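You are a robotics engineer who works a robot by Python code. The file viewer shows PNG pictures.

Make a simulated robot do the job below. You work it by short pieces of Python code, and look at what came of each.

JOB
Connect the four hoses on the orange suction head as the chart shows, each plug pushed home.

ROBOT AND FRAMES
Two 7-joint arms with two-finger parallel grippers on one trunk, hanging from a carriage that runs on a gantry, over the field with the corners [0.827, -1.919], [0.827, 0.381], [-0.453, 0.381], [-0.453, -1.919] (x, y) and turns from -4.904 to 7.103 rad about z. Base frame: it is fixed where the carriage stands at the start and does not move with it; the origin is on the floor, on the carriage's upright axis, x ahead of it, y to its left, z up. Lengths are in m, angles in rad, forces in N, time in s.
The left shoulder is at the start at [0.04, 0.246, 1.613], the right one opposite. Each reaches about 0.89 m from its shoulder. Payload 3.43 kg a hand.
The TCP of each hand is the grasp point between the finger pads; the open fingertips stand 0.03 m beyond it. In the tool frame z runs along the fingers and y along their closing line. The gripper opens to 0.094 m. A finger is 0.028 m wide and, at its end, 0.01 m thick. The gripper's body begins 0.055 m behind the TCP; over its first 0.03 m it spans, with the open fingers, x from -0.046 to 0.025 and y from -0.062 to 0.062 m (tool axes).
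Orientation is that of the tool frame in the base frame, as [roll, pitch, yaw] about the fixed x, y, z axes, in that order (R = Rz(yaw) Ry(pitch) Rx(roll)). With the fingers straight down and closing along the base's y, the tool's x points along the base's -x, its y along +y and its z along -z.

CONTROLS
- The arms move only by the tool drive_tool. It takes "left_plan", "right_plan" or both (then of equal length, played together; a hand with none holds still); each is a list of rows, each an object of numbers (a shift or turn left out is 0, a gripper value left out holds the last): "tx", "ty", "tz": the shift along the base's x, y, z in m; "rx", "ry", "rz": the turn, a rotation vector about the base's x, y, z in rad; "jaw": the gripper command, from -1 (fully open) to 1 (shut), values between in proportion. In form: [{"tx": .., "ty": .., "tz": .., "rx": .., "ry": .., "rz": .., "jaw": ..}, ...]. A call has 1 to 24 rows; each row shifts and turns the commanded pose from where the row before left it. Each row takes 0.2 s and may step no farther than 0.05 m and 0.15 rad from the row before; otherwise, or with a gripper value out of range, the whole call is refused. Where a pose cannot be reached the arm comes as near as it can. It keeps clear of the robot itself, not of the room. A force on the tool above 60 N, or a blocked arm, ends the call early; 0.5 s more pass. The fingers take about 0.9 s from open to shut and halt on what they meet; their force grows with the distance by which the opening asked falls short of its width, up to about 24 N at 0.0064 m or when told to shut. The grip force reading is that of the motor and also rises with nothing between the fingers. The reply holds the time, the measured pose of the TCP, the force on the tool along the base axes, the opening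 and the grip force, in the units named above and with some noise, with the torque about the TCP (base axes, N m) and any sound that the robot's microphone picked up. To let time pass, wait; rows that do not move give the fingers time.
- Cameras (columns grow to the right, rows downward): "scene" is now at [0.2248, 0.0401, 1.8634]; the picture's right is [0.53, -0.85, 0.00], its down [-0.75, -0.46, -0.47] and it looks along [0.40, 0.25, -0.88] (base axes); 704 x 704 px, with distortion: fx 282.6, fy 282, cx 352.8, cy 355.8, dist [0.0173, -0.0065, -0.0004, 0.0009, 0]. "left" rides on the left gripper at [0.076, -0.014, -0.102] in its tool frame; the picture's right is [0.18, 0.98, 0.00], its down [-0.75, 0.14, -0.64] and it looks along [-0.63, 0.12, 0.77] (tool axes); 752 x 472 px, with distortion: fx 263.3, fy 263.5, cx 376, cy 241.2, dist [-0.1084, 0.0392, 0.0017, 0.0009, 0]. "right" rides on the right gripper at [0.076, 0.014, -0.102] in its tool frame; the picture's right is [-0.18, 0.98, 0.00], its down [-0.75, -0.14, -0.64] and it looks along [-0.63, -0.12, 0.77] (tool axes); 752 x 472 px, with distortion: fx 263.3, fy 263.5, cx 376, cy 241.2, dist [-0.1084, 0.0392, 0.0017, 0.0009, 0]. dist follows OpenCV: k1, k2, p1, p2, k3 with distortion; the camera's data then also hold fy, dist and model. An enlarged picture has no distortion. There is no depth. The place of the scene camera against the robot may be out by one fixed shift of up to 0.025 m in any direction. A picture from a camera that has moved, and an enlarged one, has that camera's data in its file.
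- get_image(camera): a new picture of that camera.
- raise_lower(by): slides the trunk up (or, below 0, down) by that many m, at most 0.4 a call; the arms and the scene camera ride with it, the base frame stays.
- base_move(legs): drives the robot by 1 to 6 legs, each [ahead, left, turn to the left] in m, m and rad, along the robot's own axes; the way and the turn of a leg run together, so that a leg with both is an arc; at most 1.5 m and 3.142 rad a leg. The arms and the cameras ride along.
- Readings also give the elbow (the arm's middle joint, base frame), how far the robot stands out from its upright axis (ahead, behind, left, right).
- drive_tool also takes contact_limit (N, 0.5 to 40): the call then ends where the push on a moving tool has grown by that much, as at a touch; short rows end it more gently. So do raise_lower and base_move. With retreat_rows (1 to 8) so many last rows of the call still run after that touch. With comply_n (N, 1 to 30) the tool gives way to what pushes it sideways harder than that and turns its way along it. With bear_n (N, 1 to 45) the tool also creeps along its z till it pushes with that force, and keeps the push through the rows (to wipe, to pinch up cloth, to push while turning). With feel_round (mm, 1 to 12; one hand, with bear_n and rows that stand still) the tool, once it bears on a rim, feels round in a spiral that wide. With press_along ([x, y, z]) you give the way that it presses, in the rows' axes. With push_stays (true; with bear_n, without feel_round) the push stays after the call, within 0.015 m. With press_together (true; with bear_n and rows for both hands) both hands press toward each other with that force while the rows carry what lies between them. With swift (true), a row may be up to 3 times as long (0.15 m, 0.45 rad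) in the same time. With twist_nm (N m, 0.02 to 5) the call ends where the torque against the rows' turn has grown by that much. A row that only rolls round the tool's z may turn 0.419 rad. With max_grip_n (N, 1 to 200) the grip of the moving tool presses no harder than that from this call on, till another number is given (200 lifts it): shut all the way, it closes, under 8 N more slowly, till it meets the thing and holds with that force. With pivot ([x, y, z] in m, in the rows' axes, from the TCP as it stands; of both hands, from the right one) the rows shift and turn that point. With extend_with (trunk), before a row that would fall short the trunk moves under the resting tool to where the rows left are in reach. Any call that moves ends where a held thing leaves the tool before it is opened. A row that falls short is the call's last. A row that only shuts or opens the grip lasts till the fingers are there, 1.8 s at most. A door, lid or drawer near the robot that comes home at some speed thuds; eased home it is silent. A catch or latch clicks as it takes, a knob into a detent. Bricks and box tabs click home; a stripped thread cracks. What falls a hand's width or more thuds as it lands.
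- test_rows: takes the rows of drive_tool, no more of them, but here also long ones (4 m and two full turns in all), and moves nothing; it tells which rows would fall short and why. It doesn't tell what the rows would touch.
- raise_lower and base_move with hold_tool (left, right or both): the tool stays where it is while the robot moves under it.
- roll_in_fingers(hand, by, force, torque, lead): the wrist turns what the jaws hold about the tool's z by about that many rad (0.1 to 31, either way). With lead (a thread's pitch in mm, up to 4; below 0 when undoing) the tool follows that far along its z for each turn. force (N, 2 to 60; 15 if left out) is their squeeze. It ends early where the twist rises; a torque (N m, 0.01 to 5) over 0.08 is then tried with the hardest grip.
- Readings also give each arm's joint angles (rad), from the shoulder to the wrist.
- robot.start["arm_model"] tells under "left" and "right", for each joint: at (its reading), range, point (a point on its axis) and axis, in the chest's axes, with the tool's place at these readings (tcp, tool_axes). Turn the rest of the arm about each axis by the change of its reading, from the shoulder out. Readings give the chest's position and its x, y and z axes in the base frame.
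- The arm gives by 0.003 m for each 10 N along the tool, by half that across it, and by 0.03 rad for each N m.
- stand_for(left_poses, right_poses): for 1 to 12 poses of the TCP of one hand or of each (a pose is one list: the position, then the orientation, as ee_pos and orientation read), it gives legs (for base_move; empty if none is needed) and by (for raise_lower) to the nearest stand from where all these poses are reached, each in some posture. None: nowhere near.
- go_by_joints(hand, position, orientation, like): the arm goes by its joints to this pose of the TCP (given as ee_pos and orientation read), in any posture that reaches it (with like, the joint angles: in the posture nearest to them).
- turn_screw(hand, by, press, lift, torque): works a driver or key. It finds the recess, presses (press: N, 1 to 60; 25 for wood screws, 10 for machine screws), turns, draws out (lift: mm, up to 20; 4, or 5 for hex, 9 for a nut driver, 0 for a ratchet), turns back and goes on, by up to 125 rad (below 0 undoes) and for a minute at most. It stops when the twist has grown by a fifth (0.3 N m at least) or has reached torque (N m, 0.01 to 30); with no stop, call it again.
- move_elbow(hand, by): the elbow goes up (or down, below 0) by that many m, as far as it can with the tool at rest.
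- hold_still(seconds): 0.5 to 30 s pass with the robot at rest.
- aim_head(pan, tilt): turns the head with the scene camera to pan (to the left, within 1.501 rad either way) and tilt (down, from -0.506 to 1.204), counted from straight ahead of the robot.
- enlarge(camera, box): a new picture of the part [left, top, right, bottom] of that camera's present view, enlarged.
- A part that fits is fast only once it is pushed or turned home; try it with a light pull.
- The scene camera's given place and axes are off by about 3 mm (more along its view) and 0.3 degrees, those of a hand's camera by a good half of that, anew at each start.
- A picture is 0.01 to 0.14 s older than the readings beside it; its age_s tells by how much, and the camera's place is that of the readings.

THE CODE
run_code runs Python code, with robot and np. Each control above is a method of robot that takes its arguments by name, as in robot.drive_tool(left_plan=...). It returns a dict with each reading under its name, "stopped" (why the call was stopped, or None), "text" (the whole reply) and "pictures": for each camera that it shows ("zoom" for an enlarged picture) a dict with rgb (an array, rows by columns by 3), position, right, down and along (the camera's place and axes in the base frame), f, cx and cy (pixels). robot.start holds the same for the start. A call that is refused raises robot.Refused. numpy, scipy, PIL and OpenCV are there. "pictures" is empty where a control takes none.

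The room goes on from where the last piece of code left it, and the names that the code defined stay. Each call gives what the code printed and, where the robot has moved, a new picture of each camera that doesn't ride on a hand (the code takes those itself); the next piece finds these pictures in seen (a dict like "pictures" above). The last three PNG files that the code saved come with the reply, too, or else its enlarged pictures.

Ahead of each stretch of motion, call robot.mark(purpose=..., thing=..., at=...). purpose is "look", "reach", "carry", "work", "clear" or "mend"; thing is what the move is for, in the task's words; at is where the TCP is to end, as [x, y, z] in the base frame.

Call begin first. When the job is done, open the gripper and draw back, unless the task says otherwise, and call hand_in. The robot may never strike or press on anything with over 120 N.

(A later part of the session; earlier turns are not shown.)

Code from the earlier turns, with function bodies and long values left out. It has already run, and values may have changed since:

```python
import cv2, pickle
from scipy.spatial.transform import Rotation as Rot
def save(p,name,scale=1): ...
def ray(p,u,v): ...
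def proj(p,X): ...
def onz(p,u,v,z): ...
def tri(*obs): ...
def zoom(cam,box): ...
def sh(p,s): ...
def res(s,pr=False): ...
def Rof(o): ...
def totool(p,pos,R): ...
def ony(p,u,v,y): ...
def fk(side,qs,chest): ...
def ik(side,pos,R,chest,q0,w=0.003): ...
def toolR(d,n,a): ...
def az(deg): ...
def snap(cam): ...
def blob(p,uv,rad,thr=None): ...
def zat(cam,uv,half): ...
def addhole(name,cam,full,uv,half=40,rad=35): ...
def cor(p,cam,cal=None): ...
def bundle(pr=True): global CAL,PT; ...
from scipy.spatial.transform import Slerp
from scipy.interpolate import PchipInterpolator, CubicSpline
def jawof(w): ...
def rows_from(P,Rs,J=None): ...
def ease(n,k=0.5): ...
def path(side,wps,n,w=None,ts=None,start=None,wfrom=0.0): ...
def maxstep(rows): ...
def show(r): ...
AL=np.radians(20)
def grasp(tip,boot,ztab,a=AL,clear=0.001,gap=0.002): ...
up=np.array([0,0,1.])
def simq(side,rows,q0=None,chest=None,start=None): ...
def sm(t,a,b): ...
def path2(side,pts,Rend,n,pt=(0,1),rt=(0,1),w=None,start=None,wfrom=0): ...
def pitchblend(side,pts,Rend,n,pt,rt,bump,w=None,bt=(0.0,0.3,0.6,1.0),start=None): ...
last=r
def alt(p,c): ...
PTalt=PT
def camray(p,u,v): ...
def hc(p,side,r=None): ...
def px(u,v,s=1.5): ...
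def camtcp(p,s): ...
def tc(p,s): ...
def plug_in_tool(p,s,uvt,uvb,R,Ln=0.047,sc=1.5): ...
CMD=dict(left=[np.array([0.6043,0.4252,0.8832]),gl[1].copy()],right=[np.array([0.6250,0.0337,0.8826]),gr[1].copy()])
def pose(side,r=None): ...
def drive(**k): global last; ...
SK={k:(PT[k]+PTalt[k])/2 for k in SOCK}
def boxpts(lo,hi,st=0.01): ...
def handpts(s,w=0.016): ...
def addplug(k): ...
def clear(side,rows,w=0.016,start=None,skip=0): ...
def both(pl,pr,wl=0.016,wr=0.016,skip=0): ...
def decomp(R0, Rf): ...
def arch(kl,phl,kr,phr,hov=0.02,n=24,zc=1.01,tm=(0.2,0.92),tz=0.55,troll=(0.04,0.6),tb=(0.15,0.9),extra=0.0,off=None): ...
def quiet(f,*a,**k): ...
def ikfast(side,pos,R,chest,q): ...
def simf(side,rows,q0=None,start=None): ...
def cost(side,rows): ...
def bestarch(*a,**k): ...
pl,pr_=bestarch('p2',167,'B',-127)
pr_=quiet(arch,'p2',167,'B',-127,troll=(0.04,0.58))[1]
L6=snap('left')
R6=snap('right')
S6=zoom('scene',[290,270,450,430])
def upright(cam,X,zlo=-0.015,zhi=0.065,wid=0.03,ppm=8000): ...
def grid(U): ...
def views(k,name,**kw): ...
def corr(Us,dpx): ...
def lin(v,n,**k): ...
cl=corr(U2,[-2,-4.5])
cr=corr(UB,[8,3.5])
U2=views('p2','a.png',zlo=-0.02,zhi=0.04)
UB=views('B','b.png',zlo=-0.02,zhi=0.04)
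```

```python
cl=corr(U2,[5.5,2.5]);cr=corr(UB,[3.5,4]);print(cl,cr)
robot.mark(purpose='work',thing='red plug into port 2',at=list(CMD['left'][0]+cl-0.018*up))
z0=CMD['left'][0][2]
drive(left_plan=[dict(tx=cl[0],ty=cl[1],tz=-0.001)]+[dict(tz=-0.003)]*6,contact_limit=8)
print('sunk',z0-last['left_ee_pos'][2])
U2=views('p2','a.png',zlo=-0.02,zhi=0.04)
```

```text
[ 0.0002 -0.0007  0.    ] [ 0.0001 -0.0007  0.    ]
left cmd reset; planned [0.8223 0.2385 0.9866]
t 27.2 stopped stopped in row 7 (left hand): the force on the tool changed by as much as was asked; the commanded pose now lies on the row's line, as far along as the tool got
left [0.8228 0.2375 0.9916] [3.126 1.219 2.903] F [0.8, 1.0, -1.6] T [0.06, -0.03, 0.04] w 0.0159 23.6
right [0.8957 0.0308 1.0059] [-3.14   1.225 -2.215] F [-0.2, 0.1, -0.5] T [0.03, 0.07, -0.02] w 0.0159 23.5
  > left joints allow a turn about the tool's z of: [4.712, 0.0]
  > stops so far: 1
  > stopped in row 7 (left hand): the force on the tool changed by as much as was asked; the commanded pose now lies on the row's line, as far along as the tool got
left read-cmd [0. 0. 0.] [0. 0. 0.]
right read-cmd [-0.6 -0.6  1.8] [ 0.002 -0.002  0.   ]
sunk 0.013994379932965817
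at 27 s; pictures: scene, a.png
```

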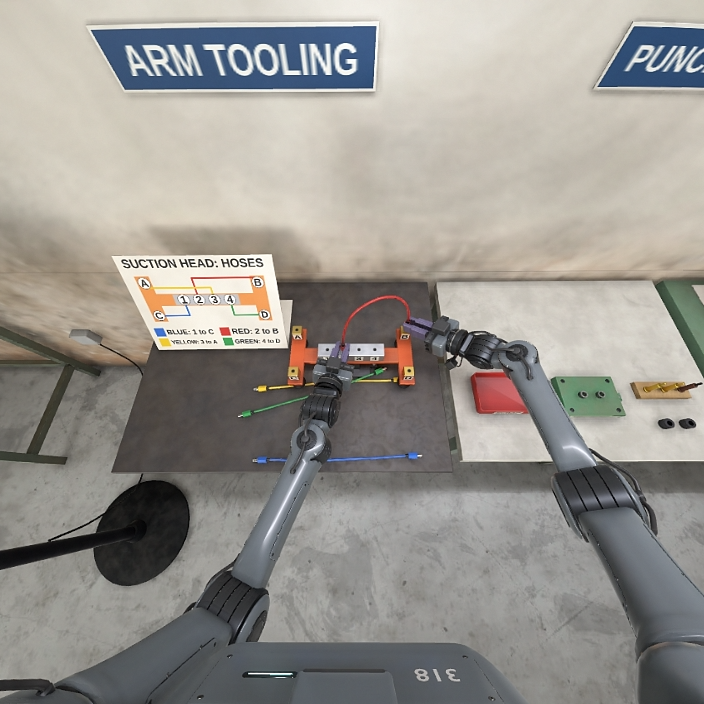

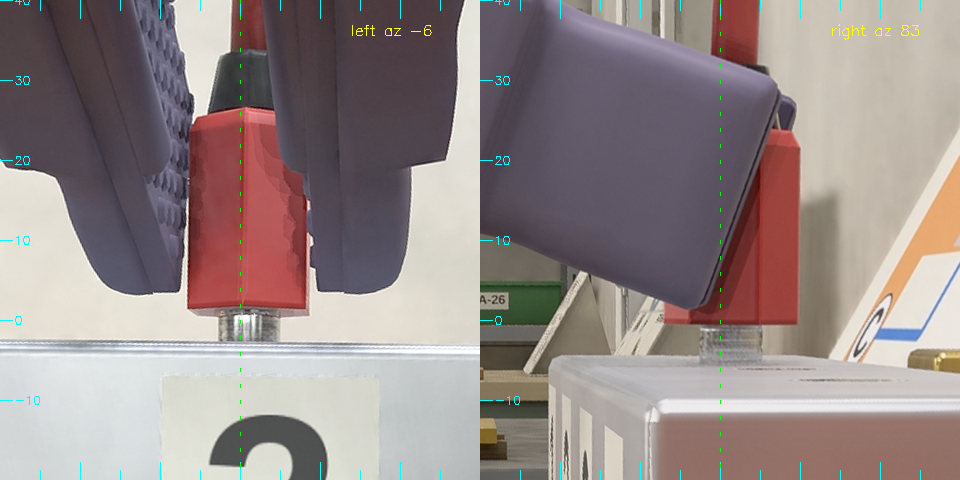

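```python
z0=CMD['left'][0][2]
drive(left_plan=[dict(tz=-0.0015)]*7,contact_limit=25)
print('sunk',z0-last['left_ee_pos'][2])
U2=views('p2','a.png',zlo=-0.02,zhi=0.04)
```

```text
left cmd reset; planned [0.8228 0.2375 0.9811]
t 29.0 stopped None
left [0.822  0.2398 0.9892] [3.123 1.231 2.902] F [-4.6, 3.5, 9.9] T [0.06, -0.09, 0.1] w 0.0159 23.9
right [0.8964 0.0328 1.0058] [ 3.141  1.225 -2.215] F [-0.1, 0.0, -0.6] T [-0.01, 0.01, -0.01] w 0.0159 23.5
  > left joints allow a turn about the tool's z of: [4.712, 0.0]
  > heard: snap
  > stops so far: 1
left read-cmd [0. 0. 0.] [0. 0. 0.]
right read-cmd [0.1 1.4 1.7] [ 0.003 -0.002  0.002]
sunk 0.0024000000000000687
at 29 s; pictures: scene, a.png
```

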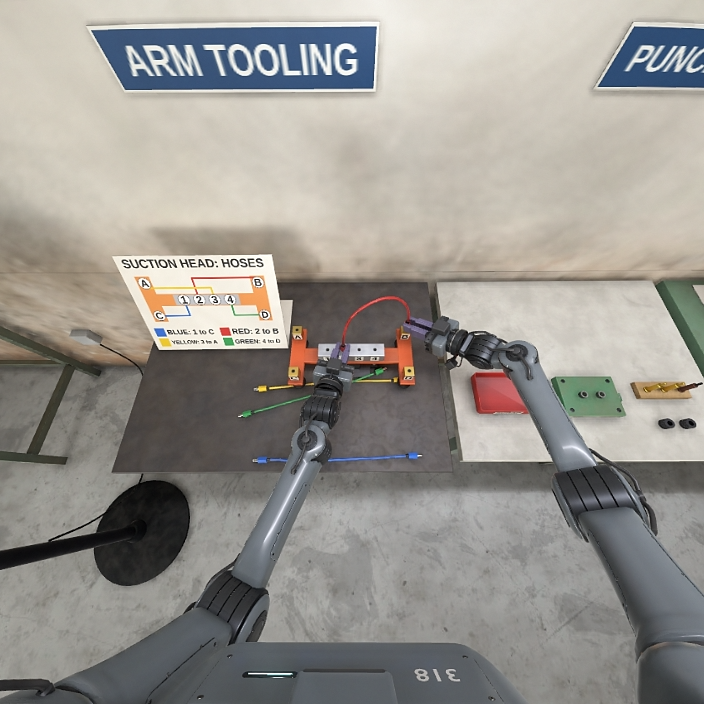

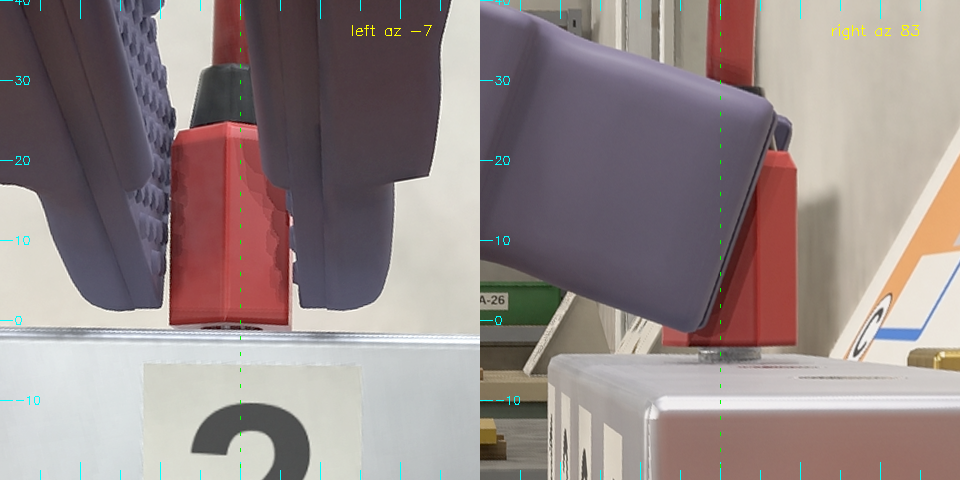

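```python
drive(left_plan=[dict()]*3,bear_n=20,press_along=[0,0,-1])
U2=views('p2','a.png',zlo=-0.02,zhi=0.04)
```

```text
left cmd reset; planned [0.822  0.2398 0.9892]
t 29.9 stopped None
left [0.8223 0.2403 0.9863] [3.13  1.245 2.909] F [-5.9, 5.3, 19.7] T [-0.01, -0.26, 0.12] w 0.0159 24.2
right [0.8966 0.0329 1.0059] [-3.14   1.225 -2.215] F [-1.0, 0.0, 0.3] T [-0.02, -0.01, 0.01] w 0.0159 23.9
  > left joints allow a turn about the tool's z of: [4.712, 0.0]
  > stops so far: 1
left read-cmd [0. 0. 0.] [0. 0. 0.]
right read-cmd [0.3 1.5 1.8] [ 0.002 -0.002  0.   ]
at 30 s; pictures: scene, a.png
```

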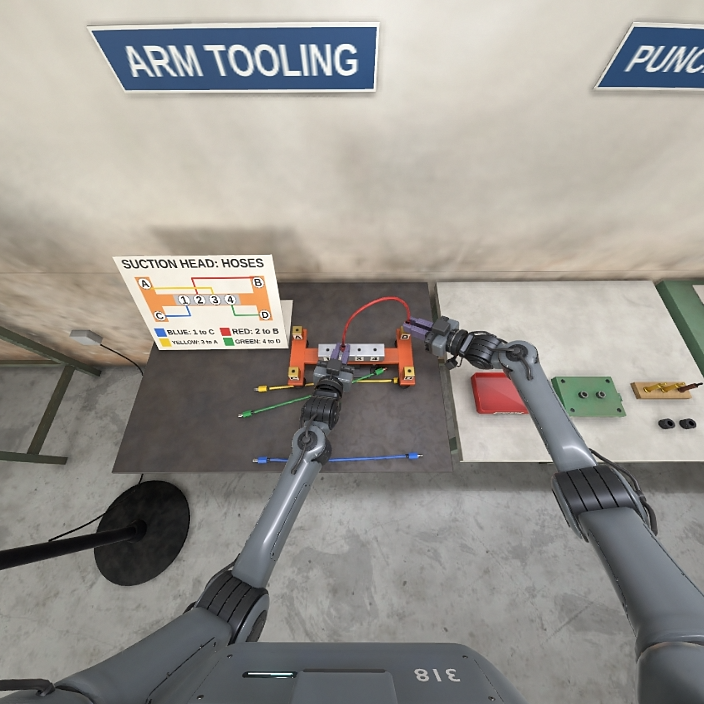

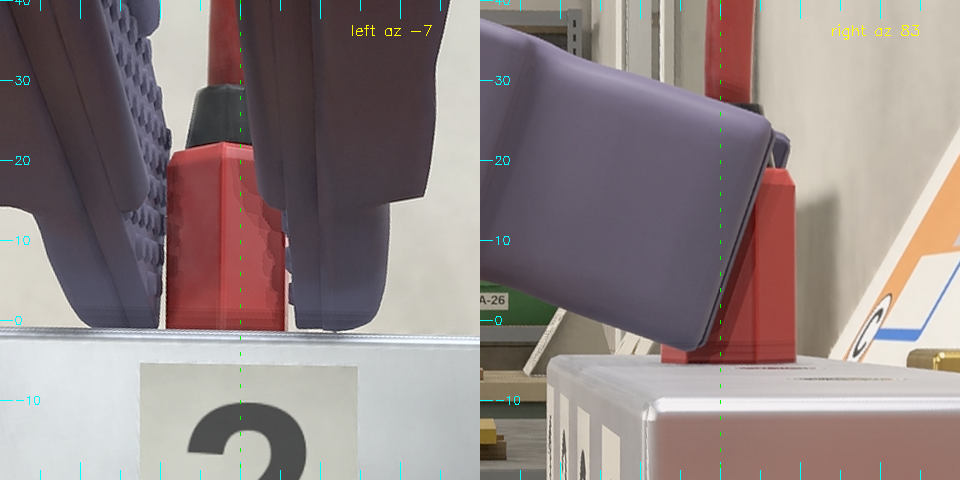

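```python
robot.mark(purpose='work',thing='light pull on the red plug in port 2',at=list(CMD['left'][0]))
def raw(**k):
    global last
    last=robot.drive_tool(**k);show(last);return last
raw(left_plan=[dict(tz=0.003)]*3+[dict()]*2)
U2=views('p2','a.png',zlo=-0.02,zhi=0.04)
```

```text
t 31.0 stopped None
left [0.8235 0.2393 0.987 ] [-3.14   1.226  2.915] F [0.9, 2.4, 0.7] T [0.03, -0.13, 0.08] w 0.0159 24.1
right [0.8966 0.0323 1.0063] [-3.14   1.225 -2.215] F [-0.2, -0.3, -0.2] T [0.01, 0.01, 0.01] w 0.0159 24.3
  > left joints allow a turn about the tool's z of: [4.712, 0.0]
  > stops so far: 1
at 31 s; pictures: scene, a.png
```

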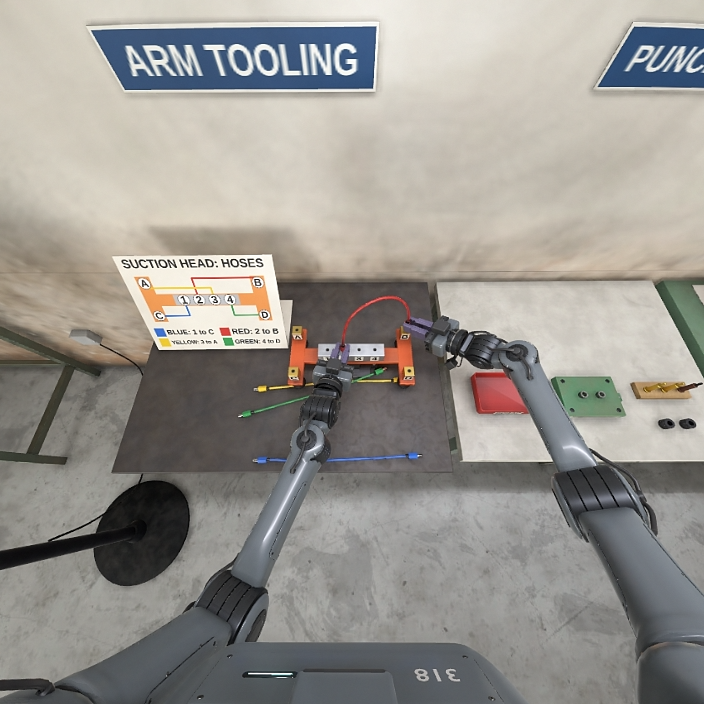

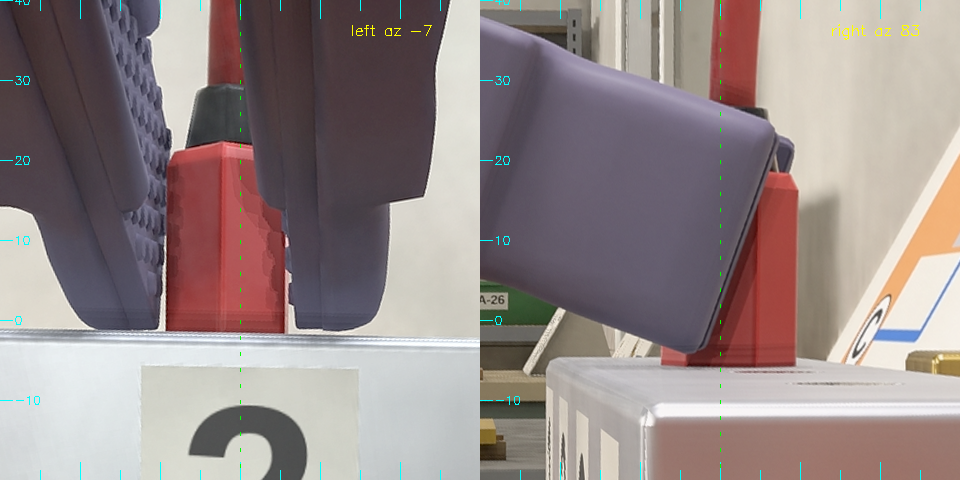

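```python
raw(left_plan=[dict(tz=0.003)]+[dict()]*2)
U2=views('p2','a.png',zlo=-0.02,zhi=0.04)
```

```text
t 31.7 stopped None
left [0.8236 0.2392 0.9872] [3.134 1.22  2.911] F [3.8, 2.0, -4.9] T [0.06, -0.04, 0.06] w 0.0159 24.1
right [0.8952 0.03   1.0048] [-3.14   1.225 -2.215] F [0.1, -0.2, -0.6] T [0.02, 0.0, -0.02] w 0.0159 23.9
  > left joints allow a turn about the tool's z of: [4.712, 0.0]
  > stops so far: 1
at 32 s; pictures: scene, a.png
```

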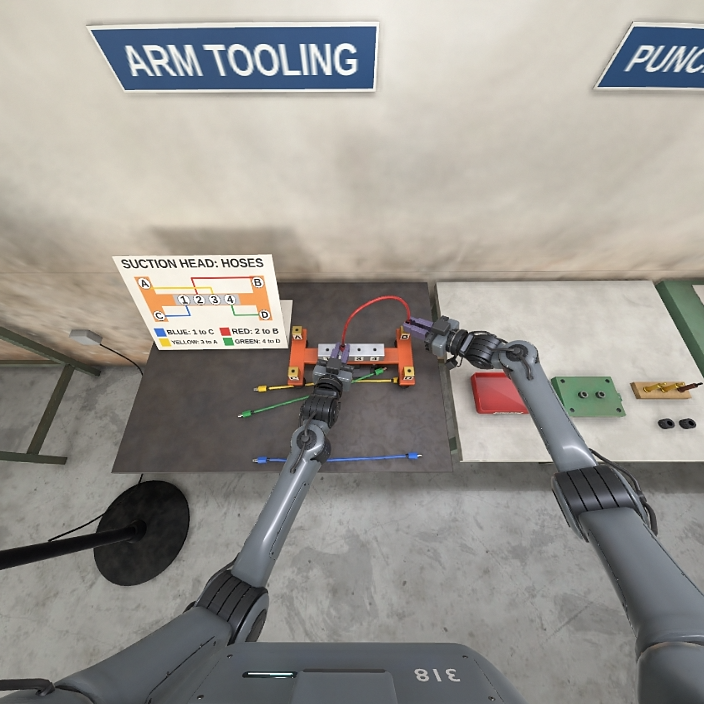

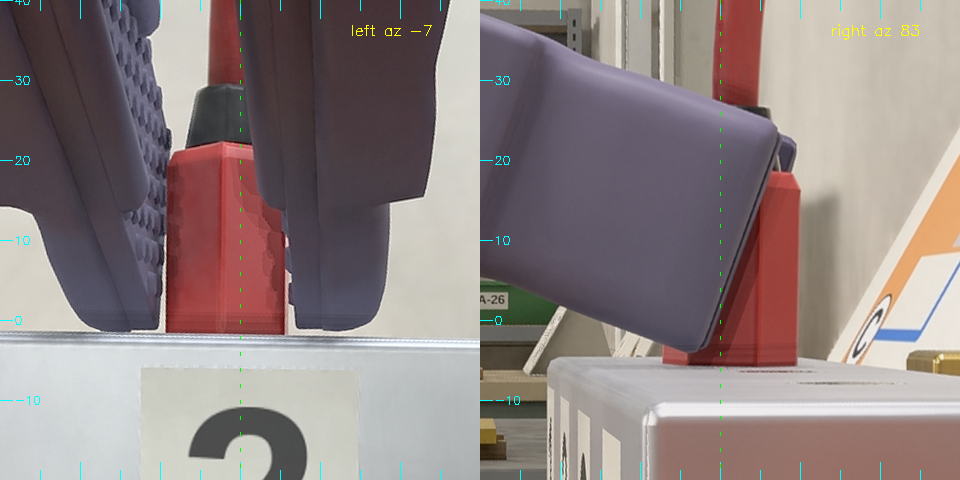

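```python
robot.mark(purpose='clear',thing='red plug in port 2',at=list(CMD['left'][0]))
raw(left_plan=[dict(tz=-0.003),dict(jaw=jawof(0.036))])
CMD['left']=[np.array([0.8232,0.2385,0.9868]),toolR([0,0,-1],az(167),AL)]
def insert(s,k,c,gap,force=21):
    key=s+'_plan'
    robot.mark(purpose='work',thing='plug into '+k.replace('p','port '),at=list(CMD[s][0]+c-(gap+0.015)*up))
    p0,R0=pose(s);zr=last[s+'_ee_pos'][2]
    n=int(np.ceil((gap+0.015)/0.003))
    raw(**{key:[dict(tx=c[0],ty=c[1],tz=-0.001)]+[dict(tz=-(gap+0.014)/n)]*n},contact_limit=8)
    sunk=p0[2]-last[s+'_ee_pos'][2]-gap;print('IN BY',round(sunk,4))
    if sunk<0.007:
        CMD[s]=list(pose(s,last));return False
    raw(**{key:[dict()]*4},bear_n=force,press_along=[0,0,-1])
    print('IN BY',round(p0[2]-last[s+'_ee_pos'][2]-gap,4))
    CMD[s]=[p0+c-(gap+0.0155)*up,R0]
    return True
ok=insert('right','B',cr,0.003)
UB=views('B','a.png',zlo=-0.02,zhi=0.04)
```

```text
t 32.6 stopped None
left [0.8213 0.2377 0.9864] [3.136 1.22  2.911] F [0.6, 0.8, 0.2] T [0.0, -0.04, 0.01] w 0.0356 0.1
right [0.895  0.0298 1.0046] [-3.14   1.225 -2.215] F [0.0, 0.3, 0.4] T [0.02, -0.01, -0.01] w 0.0159 24.2
  > left joints allow a turn about the tool's z of: [4.712, 0.0]
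  > stops so far: 1
t 34.7 stopped stopped in row 7 (right hand): the force on the tool changed by as much as was asked; the commanded pose now lies on the row's line, as far along as the tool got
left [0.8213 0.2381 0.9864] [3.136 1.22  2.911] F [0.4, 0.0, -0.2] T [-0.03, 0.02, -0.01] w 0.0356 0.7
right [0.8963 0.0305 0.992 ] [-3.14   1.222 -2.216] F [-0.2, 0.1, -0.1] T [0.04, 0.02, 0.04] w 0.0159 24.6
  > right joints allow a turn about the tool's z of: [4.363, -4.712]
  > stops so far: 1
  > stopped in row 7 (right hand): the force on the tool changed by as much as was asked; the commanded pose now lies on the row's line, as far along as the tool got
IN BY 0.0091
t 35.8 stopped None
left [0.8213 0.2378 0.9863] [3.136 1.221 2.91 ] F [-0.3, 1.2, 0.9] T [-0.03, 0.03, 0.0] w 0.0356 0.1
right [0.8958 0.0308 0.9858] [ 3.139  1.241 -2.211] F [-8.4, -0.7, 18.0] T [0.3, -0.02, 0.16] w 0.0159 24.3
  > right joints allow a turn about the tool's z of: [4.712, -4.712]
  > heard: snap
  > stops so far: 1
IN BY 0.0153
at 36 s; pictures: scene, a.png
```

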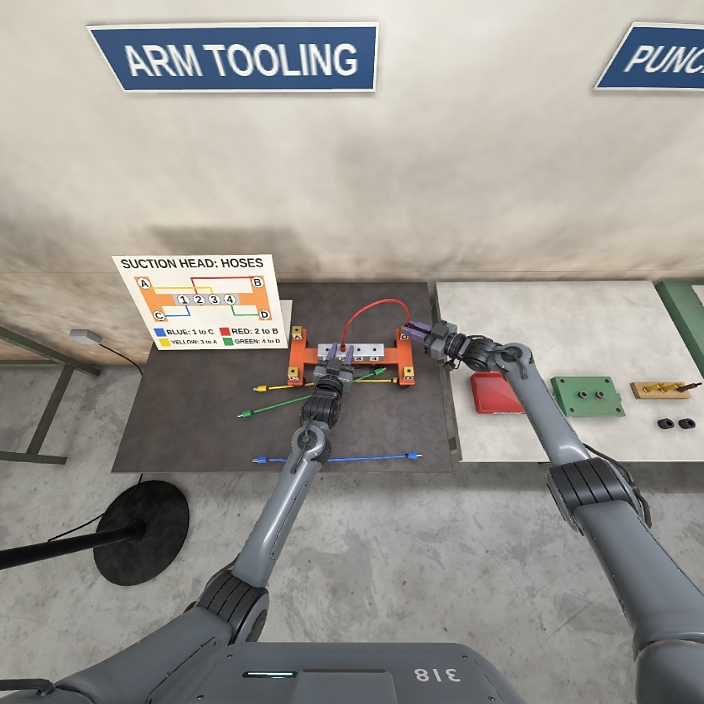

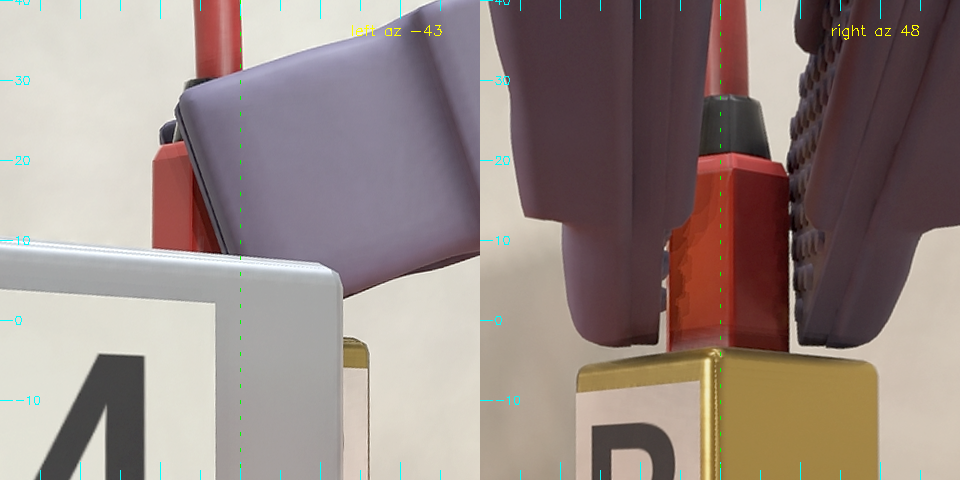

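```python
def pull(s,k):
    robot.mark(purpose='work',thing='light pull on the plug in '+k.replace('p','port '),at=list(CMD[s][0]))
    fz=last[s+'_ft_force'][2];z0=last[s+'_ee_pos'][2]
    d=0.00047*fz+0.003
    raw(**{s+'_plan':[dict(tz=d/3)]*3+[dict()]*2})
    print('PULL',last[s+'_ft_force'],'rose',round(last[s+'_ee_pos'][2]-z0,4))
    return last[s+'_ft_force'][2]
pull('right','B')
UB=views('B','a.png',zlo=-0.02,zhi=0.04)
Sg=zoom('scene',[225,350,415,470]);save(Sg,'b.png',1.5)
```

```text
t 36.9 stopped None
left [0.8215 0.2384 0.9858] [3.132 1.222 2.907] F [-0.4, -0.6, -0.2] T [0.01, 0.0, 0.0] w 0.0357 0.1
right [0.8967 0.03   0.9867] [-3.131  1.217 -2.208] F [3.5, 1.0, -6.8] T [-0.12, -0.04, -0.01] w 0.0159 24.2
  > right joints allow a turn about the tool's z of: [4.538, -4.712]
  > stops so far: 1
PULL [3.5, 1.0, -6.8] rose 0.0009
at 37 s; pictures: scene, a.png, b.png
```

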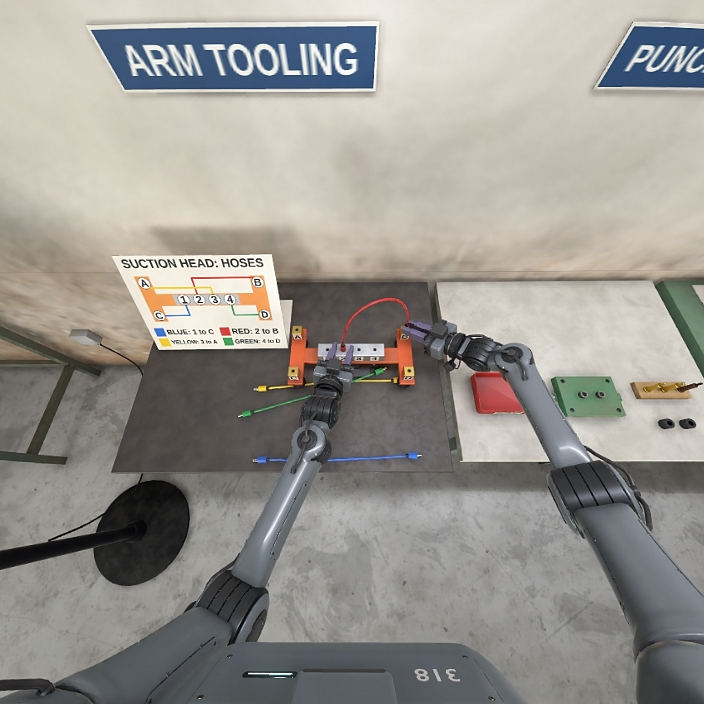

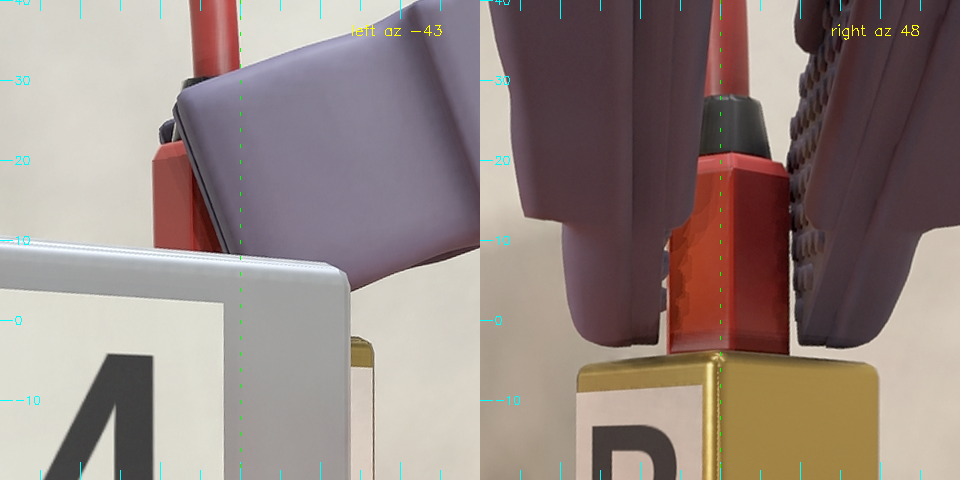

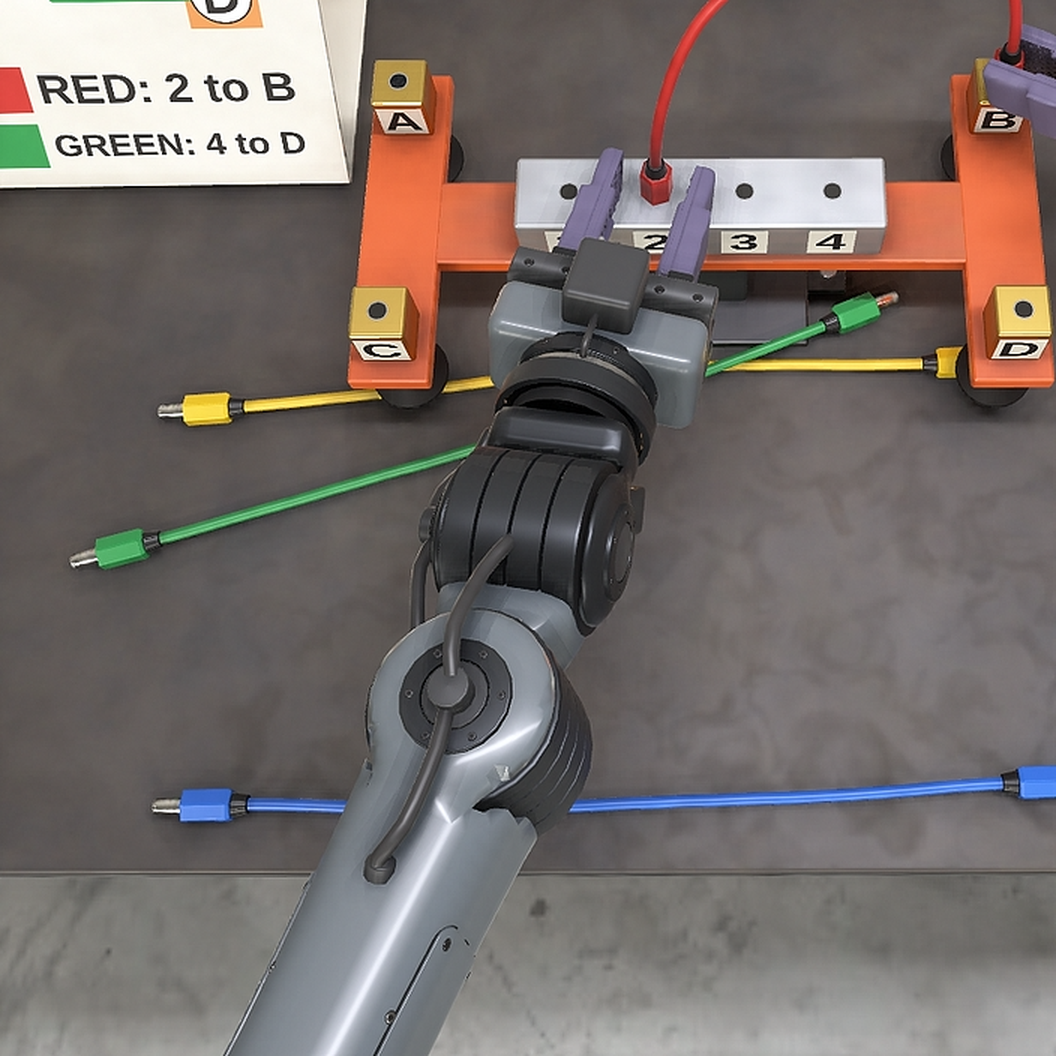

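```python
addplug('p2');addplug('B')
for k in SK: SK[k][2]=0.9625
def jpath(side,wps,ts,n,qend=None,w=None,wfrom=0,k=0.4):
    """smooth joint-space path through TCP waypoints, as rows"""
    chest=np.array(last['chest position']);p0,R0=pose(side)
    q,_=ikfast(side,p0,R0,chest,np.array(last[side+'_joint angles']));Q=[q]
    for i,(p,R) in enumerate(wps):
        if qend is not None and i==len(wps)-1: q,e1,e2=ik(side,p,R,chest,np.array(qend))
        else: q,e1,e2=ik(side,p,R,chest,Q[-1])
        assert e1<0.002 and e2<0.01,(i,e1,e2,q)
        Q.append(q)
    t=ease(n,k);Qs=PchipInterpolator([0]+list(ts),np.array(Q))(t)
    F=[fk(side,q,chest)[:2] for q in Qs];P=np.array([f[0] for f in F]);Rs=[Rot.from_matrix(f[1]).as_matrix() for f in F]
    P=P+(1-t)[:,None]*(p0-P[0])+t[:,None]*(wps[-1][0]-P[-1]);Rs[0]=R0;Rs[-1]=wps[-1][1]
    return rows_from(P,Rs,None if w is None else [jawof(w) if x>=wfrom else None for x in t])
def back(side,d=0.045,h=0.02):
    p,R=pose(side);a=R[:,2].copy();a[2]=0;a/=np.linalg.norm(a);return p-a*d+h*up,R
ZT=0.8495
def avg(k): return (PT[k]+PTalt[k])/2
gl=grasp(avg('gLt'),avg('gLb'),ZT);print(gl[0])
QG=[0.05,0.3,-0.5,1.65,-0.46,-1.7,-0.57]
pl=jpath('left',[back('left',0.06,0.025),(gl[0]+0.05*up,gl[1])],[0.25,1],22,qend=QG)
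Rw=toolR(az(-60),up,AL)
pr_=jpath('right',[back('right',0.06,0.03),(np.array([0.67,0.03,1.0]),Rw)],[0.25,1],22,qend=[0,0.3,-0.3,1.8,-0.3,-1.5,-0.8])
both(pl,pr_,0.036,0.036)
print(np.round(simf('left',pl)[0][::3],2));print(np.round(simf('right',pr_)[0][::3],2))
def trace(side,rows,step=2):
    p,R=pose(side);o=[]
    for r in rows: p=p+[r.get(a,0) for a in('tx','ty','tz')];o.append(np.round(p,3).tolist())
    print(side,o[step-1::step])
trace('left',pl);trace('right',pr_)
```

```text
[0.6907 0.507  0.8835]
left [((0.0024, 17), ('finger', 'table')), ((0.0028, 1), ('finger', 'manif')), ((0.0072, 1), ('finger', 'plugp2')), ((0.0125, 18), ('body', 'C')), ((0.0156, 16), ('finger', 'armL')), ((0.0224, 19), ('body', 'armL'))]
right [((0.0, 12), ('finger', 'D')), ((0.0, 14), ('finger', 'armR')), ((0.0034, 1), ('finger', 'plugB')), ((0.0056, 1), ('finger', 'B')), ((0.0121, 15), ('finger', 'mid'))]
hand-hand [0.151 0.167 0.183 0.198 0.207 0.205 0.195 0.186 0.178 0.174 0.174 0.173
 0.174 0.181 0.194 0.213 0.238 0.262 0.249 0.236 0.227 0.221]
(np.float64(0.03123068792372286), np.float64(0.1710298290746375))
every row is in reach
[[-0.08 -0.15 -0.34  1.46  0.17 -0.2  -0.16]
 [-0.18 -0.14 -0.36  1.6   0.17 -0.21 -0.16]
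 [-0.26 -0.11 -0.38  1.71  0.18 -0.26 -0.19]
 [-0.25 -0.06 -0.37  1.71  0.16 -0.36 -0.23]
 [-0.22  0.02 -0.37  1.7   0.08 -0.6  -0.29]
 [-0.16  0.12 -0.35  1.68 -0.1  -0.93 -0.35]
 [-0.07  0.17 -0.25  1.64 -0.35 -1.31 -0.45]
 [ 0.03  0.2  -0.16  1.59 -0.51 -1.68 -0.61]]
[[ 0.48  0.42 -0.43  0.93 -0.79  0.24  0.19]
 [ 0.42  0.49 -0.36  1.02 -0.83  0.25  0.25]
 [ 0.34  0.55 -0.32  1.16 -0.84  0.23  0.27]
 [ 0.27  0.56 -0.34  1.32 -0.82  0.13  0.23]
 [ 0.22  0.59 -0.44  1.49 -0.72 -0.14  0.09]
 [ 0.23  0.64 -0.61  1.65 -0.62 -0.55 -0.1 ]
 [ 0.32  0.62 -0.74  1.75 -0.82 -1.03 -0.14]
 [ 0.06 -0.   -0.09  1.76 -1.47 -1.83 -0.49]]
left [[0.803, 0.241, 0.997], [0.781, 0.245, 1.009], [0.765, 0.251, 1.013], [0.76, 0.258, 0.998], [0.75, 0.265, 0.974], [0.736, 0.278, 0.944], [0.719, 0.302, 0.915], [0.703, 0.34, 0.895], [0.692, 0.393, 0.891], [0.689, 0.453, 0.906], [0.691, 0.507, 0.933]]
right [[0.888, 0.006, 0.994], [0.877, -0.018, 1.005], [0.863, -0.02, 1.015], [0.844, 0.003, 1.016], [0.826, 0.022, 1.007], [0.81, 0.034, 0.991], [0.794, 0.038, 0.974], [0.773, 0.036, 0.965], [0.744, 0.031, 0.967], [0.708, 0.028, 0.98], [0.67, 0.03, 1.0]]
at 37 s; pictures: scene
```

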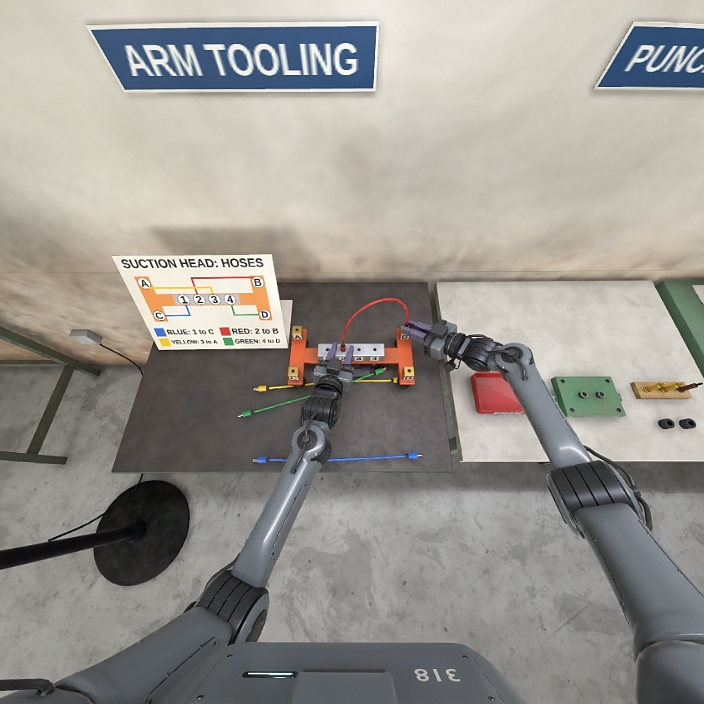

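```python
def cpath(side,pts,tp,Rend,n,rt=(0.15,1),bump=np.zeros(3),w=None,wfrom=0,k=0.4,start=None):
    p0,R0=start or pose(side);t=ease(n,k)
    P=PchipInterpolator([0]+list(tp),np.array([p0]+list(pts)))(t)
    u=np.clip((t-rt[0])/(rt[1]-rt[0]),0,1)
    R=Slerp([0,1],Rot.from_matrix([R0,Rend]))(u).as_matrix()
    R=[Rot.from_rotvec(np.array(bump)*np.sin(np.pi*x)).as_matrix()@Ri for x,Ri in zip(u,R)]
    return rows_from(P,R,None if w is None else [jawof(w) if x>=wfrom else None for x in t])
def jcost(side,rows,qpref=None):
    Q,e=simf(side,rows)
    c=np.sum(np.diff(Q,axis=0)**2)+100*max(0,e-0.002)+1000*max(0,maxstep(rows)[1]-0.148)
    c+=5*np.sum(np.maximum(0,-Q[:,5]-1.78)**2*(np.abs(Q[:,6])<0.5))*10+5*np.sum(np.maximum(0,-0.25-Q[:,1])**2)+np.sum(np.maximum(0,-Q[:,5]-1.85)**2)*20
    if qpref is not None: c+=0.3*np.sum((Q[-1]-qpref)**2)
    return c
def plan(side,pts,tp,Rend,n,qpref=None,**k):
    rng=np.random.default_rng(0);best=None
    for i in range(70):
        b=np.zeros(3) if i==0 else (rng.normal(0,0.2,3) if i<25 else best[1]+rng.normal(0,0.06,3))
        rows=cpath(side,pts,tp,Rend,n,bump=b,**k);c=jcost(side,rows,qpref)+0.3*b@b
        if best is None or c<best[0]: best=(c,b,rows)
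    print(side,'cost',round(best[0],2),'bump',best[1]);print(np.round(simf(side,best[2])[0][::-4][::-1],2))
    return best[2]
pl=plan('left',[back('left',0.055,0.025)[0],np.array([0.69,0.40,1.0]),gl[0]+0.045*up],[0.2,0.6,1],gl[1],20,qpref=QG,rt=(0.12,0.97))
pr_=plan('right',[back('right',0.055,0.035)[0],np.array([0.76,-0.01,1.04]),np.array([0.67,0.03,1.0])],[0.25,0.6,1],Rw,20,rt=(0.2,1))
both(pl,pr_,0.036,0.036)
```

```text
left cost 0.39 bump [ 0.0578 -0.1163 -0.0161]
[[-0.08 -0.15 -0.34  1.46  0.17 -0.2  -0.16]
 [-0.2  -0.1  -0.38  1.69  0.18 -0.35 -0.23]
 [-0.27  0.08 -0.39  1.95  0.15 -0.81 -0.44]
 [-0.25  0.17 -0.18  2.04 -0.19 -1.3  -0.5 ]
 [-0.06  0.18 -0.13  1.83 -0.35 -1.66 -0.68]
 [ 0.06  0.24 -0.19  1.58 -0.4  -1.76 -0.75]]
right cost 1.96 bump [ 0.0016  0.2788 -0.0176]
[[ 0.48  0.42 -0.43  0.93 -0.79  0.24  0.19]
 [ 0.4   0.51 -0.36  1.08 -0.84  0.23  0.25]
 [ 0.51  0.65 -0.48  1.3  -1.13 -0.07  0.41]
 [ 0.71  0.7  -0.75  1.48 -1.47 -0.29  0.51]
 [ 1.    0.69 -1.32  1.71 -1.47 -0.45  0.64]
 [ 1.26  0.45 -1.87  1.79 -1.47 -0.6   0.93]]
left [((0.0042, 1), ('finger', 'manif')), ((0.0065, 1), ('finger', 'plugp2'))]
right [((0.0023, 1), ('finger', 'plugB')), ((0.0049, 1), ('finger', 'B'))]
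hand-hand [0.148 0.161 0.175 0.188 0.2   0.213 0.232 0.256 0.277 0.296 0.314 0.33
 0.338 0.344 0.339 0.313 0.282 0.255 0.234 0.223]
(np.float64(0.030634529437808696), np.float64(0.1472210018064148))
every row is in reach
at 37 s; pictures: scene
```

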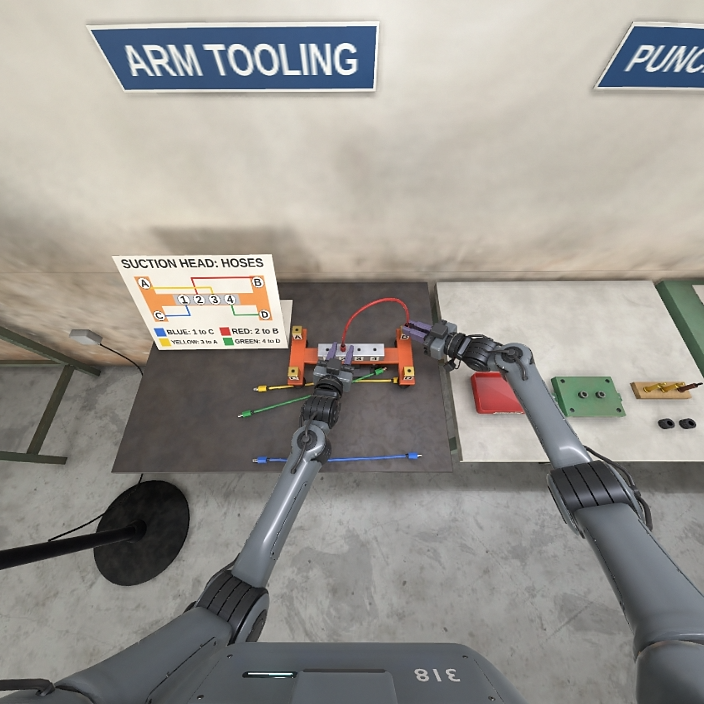

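```python
chest=np.array(last['chest position'])
for a_ in(-100,-90,-75,-60,-45,-30):
    for P in([0.72,0.18,0.884],[0.70,0.10,0.884]):
        q,e1,e2=ik('right',np.array(P),toolR(az(a_),up,AL),chest,np.array(QG));print(a_,P,np.round(q,2),round(e1,4))
Rw=Rot.from_rotvec([0,-0.6,0]).as_matrix()@toolR(az(-130),up,0)
pr_=plan('right',[back('right',0.055,0.035)[0],np.array([0.77,-0.015,1.03]),np.array([0.70,0.02,1.0])],[0.3,0.7,1],Rw,20,rt=(0.2,1),qpref=[0,0.3,-0.5,1.7,-0.4,-1.0,-0.3])
both(pl,pr_,0.036,0.036)
```

```text
-100 [0.72, 0.18, 0.884] [ 0.43 -0.1  -0.73  0.98 -0.27 -1.64 -0.44] 0.0001
-100 [0.7, 0.1, 0.884] [ 0.28  0.07 -0.63  1.25 -0.35 -1.69 -0.48] 0.0
-90 [0.72, 0.18, 0.884] [ 0.42 -0.07 -0.78  1.02 -0.33 -1.61 -0.52] 0.0001
-90 [0.7, 0.1, 0.884] [ 0.28  0.1  -0.67  1.28 -0.41 -1.65 -0.55] 0.0
-75 [0.72, 0.18, 0.884] [ 0.42 -0.02 -0.85  1.09 -0.41 -1.57 -0.64] 0.0001
-75 [0.7, 0.1, 0.884] [ 0.29  0.16 -0.74  1.33 -0.49 -1.59 -0.66] 0.0
-60 [0.72, 0.18, 0.884] [ 0.43  0.04 -0.92  1.16 -0.48 -1.5  -0.77] 0.0001
-60 [0.7, 0.1, 0.884] [ 0.3   0.23 -0.81  1.39 -0.57 -1.51 -0.77] 0.0
-45 [0.72, 0.18, 0.884] [ 0.44  0.11 -0.99  1.22 -0.55 -1.42 -0.9 ] 0.0
-45 [0.7, 0.1, 0.884] [ 0.33  0.3  -0.89  1.44 -0.62 -1.42 -0.9 ] 0.0
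-30 [0.72, 0.18, 0.884] [ 0.46  0.17 -1.06  1.28 -0.58 -1.32 -1.05] 0.0
-30 [0.7, 0.1, 0.884] [ 0.36  0.37 -0.98  1.49 -0.63 -1.3  -1.05] 0.0
right cost 0.46 bump [-0.0785 -0.2019  0.0528]
[[ 0.48  0.42 -0.43  0.93 -0.79  0.24  0.19]
 [ 0.42  0.5  -0.37  1.06 -0.83  0.23  0.24]
 [ 0.21  0.59 -0.31  1.44 -0.69 -0.04  0.22]
 [-0.03  0.66 -0.31  1.82 -0.46 -0.43  0.15]
 [-0.12  0.64 -0.38  2.01 -0.29 -0.84  0.09]
 [-0.07  0.6  -0.58  2.04 -0.07 -1.17 -0.  ]]
left [((0.0042, 1), ('finger', 'manif')), ((0.0065, 1), ('finger', 'plugp2'))]
right [((0.0022, 1), ('finger', 'plugB')), ((0.0043, 1), ('finger', 'B'))]
hand-hand [0.147 0.158 0.172 0.185 0.199 0.217 0.234 0.25  0.269 0.287 0.302 0.312
 0.32  0.326 0.329 0.324 0.314 0.304 0.293 0.291]
(np.float64(0.030634529437808696), np.float64(0.1295630541470352))
every row is in reach
at 37 s; pictures: scene
```

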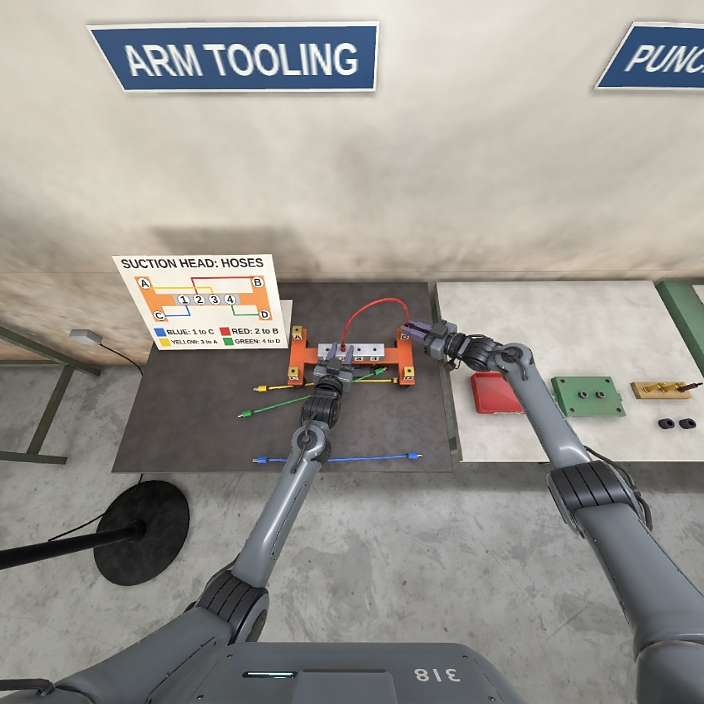

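```python
pr_=quiet(plan,'right',[back('right',0.02,0.012)[0],back('right',0.04,0.024)[0],back('right',0.06,0.036)[0],np.array([0.77,-0.015,1.03]),np.array([0.70,0.02,1.0])],[0.1,0.2,0.32,0.7,1],Rw,20,rt=(0.2,1),qpref=[0,0.3,-0.5,1.7,-0.4,-1.0,-0.3])
pl=quiet(plan,'left',[back('left',0.025,0.012)[0],back('left',0.05,0.024)[0],np.array([0.69,0.40,1.0]),gl[0]+0.045*up],[0.09,0.18,0.6,1],gl[1],20,qpref=QG,rt=(0.12,0.97))
both(pl,pr_,0.036,0.036);print(simf('left',pl)[0][-1],simf('right',pr_)[0][-1])
robot.mark(purpose='clear',thing='red plug in socket B',at=list(back('right',0.06,0.036)[0]))
raw(right_plan=[dict(tz=-0.003),dict(jaw=jawof(0.036))])
robot.mark(purpose='reach',thing='green hose plug',at=list(gl[0]))
drive(left_plan=pl,right_plan=pr_)
print(last['left_joint angles'],last['right_joint angles'])
BL=[280,95,470,265];BR=[290,95,480,265]
L7=zoom('left',BL);save(L7,'a.png',1.5);save(zoom('scene',[290,280,430,420]),'b.png')
```

```text
left [((0.0028, 1), ('finger', 'manif')), ((0.0075, 1), ('finger', 'plugp2'))]
right [((0.0046, 1), ('finger', 'plugB')), ((0.0048, 1), ('finger', 'B')), ((0.0291, 1), ('finger', 'armR'))]
hand-hand [0.146 0.156 0.167 0.179 0.195 0.219 0.241 0.256 0.273 0.289 0.302 0.31
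 0.318 0.324 0.327 0.322 0.313 0.303 0.293 0.291]
(np.float64(0.029644384612420135), np.float64(0.13175720257235415))
every row is in reach
[ 0.0619  0.243  -0.1996  1.5825 -0.3603 -1.7573 -0.7795] [-0.0615  0.6125 -0.5941  2.0374 -0.0814 -1.1676  0.0277]
t 37.8 stopped None
left [0.8214 0.2382 0.9857] [3.134 1.222 2.909] F [0.3, -0.2, -0.4] T [0.01, -0.02, 0.02] w 0.0357 0.0
right [0.8966 0.0299 0.9866] [ 3.138  1.223 -2.223] F [0.2, -0.1, 0.1] T [0.02, 0.03, 0.0] w 0.0357 0.0
  > right joints allow a turn about the tool's z of: [4.538, -4.712]
  > stops so far: 1
t 42.3 stopped None
left [0.6884 0.5059 0.927 ] [ 3.14  -0.353  1.83 ] F [0.4, -0.1, -0.4] T [0.0, -0.02, 0.06] w 0.0357 0.1
right [0.6991 0.0193 1.0017] [-2.655  0.374 -2.169] F [0.3, 0.6, 0.5] T [0.0, -0.02, 0.03] w 0.0357 0.1
  > left joints allow a turn about the tool's z of: [2.967, -5.061]
  > right joints allow a turn about the tool's z of: [2.269, -4.887]
  > stops so far: 1
left read-cmd [-2.3 -1.1 -1.5] [ 0.004 -0.    -0.002]
right read-cmd [-0.9 -0.7  1.7] [ 0.    -0.004  0.006]
[0.054, 0.25, -0.209, 1.588, -0.342, -1.754, -0.785] [-0.056, 0.623, -0.604, 2.044, -0.082, -1.164, 0.035]
at 42 s; pictures: scene, a.png, b.png
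```

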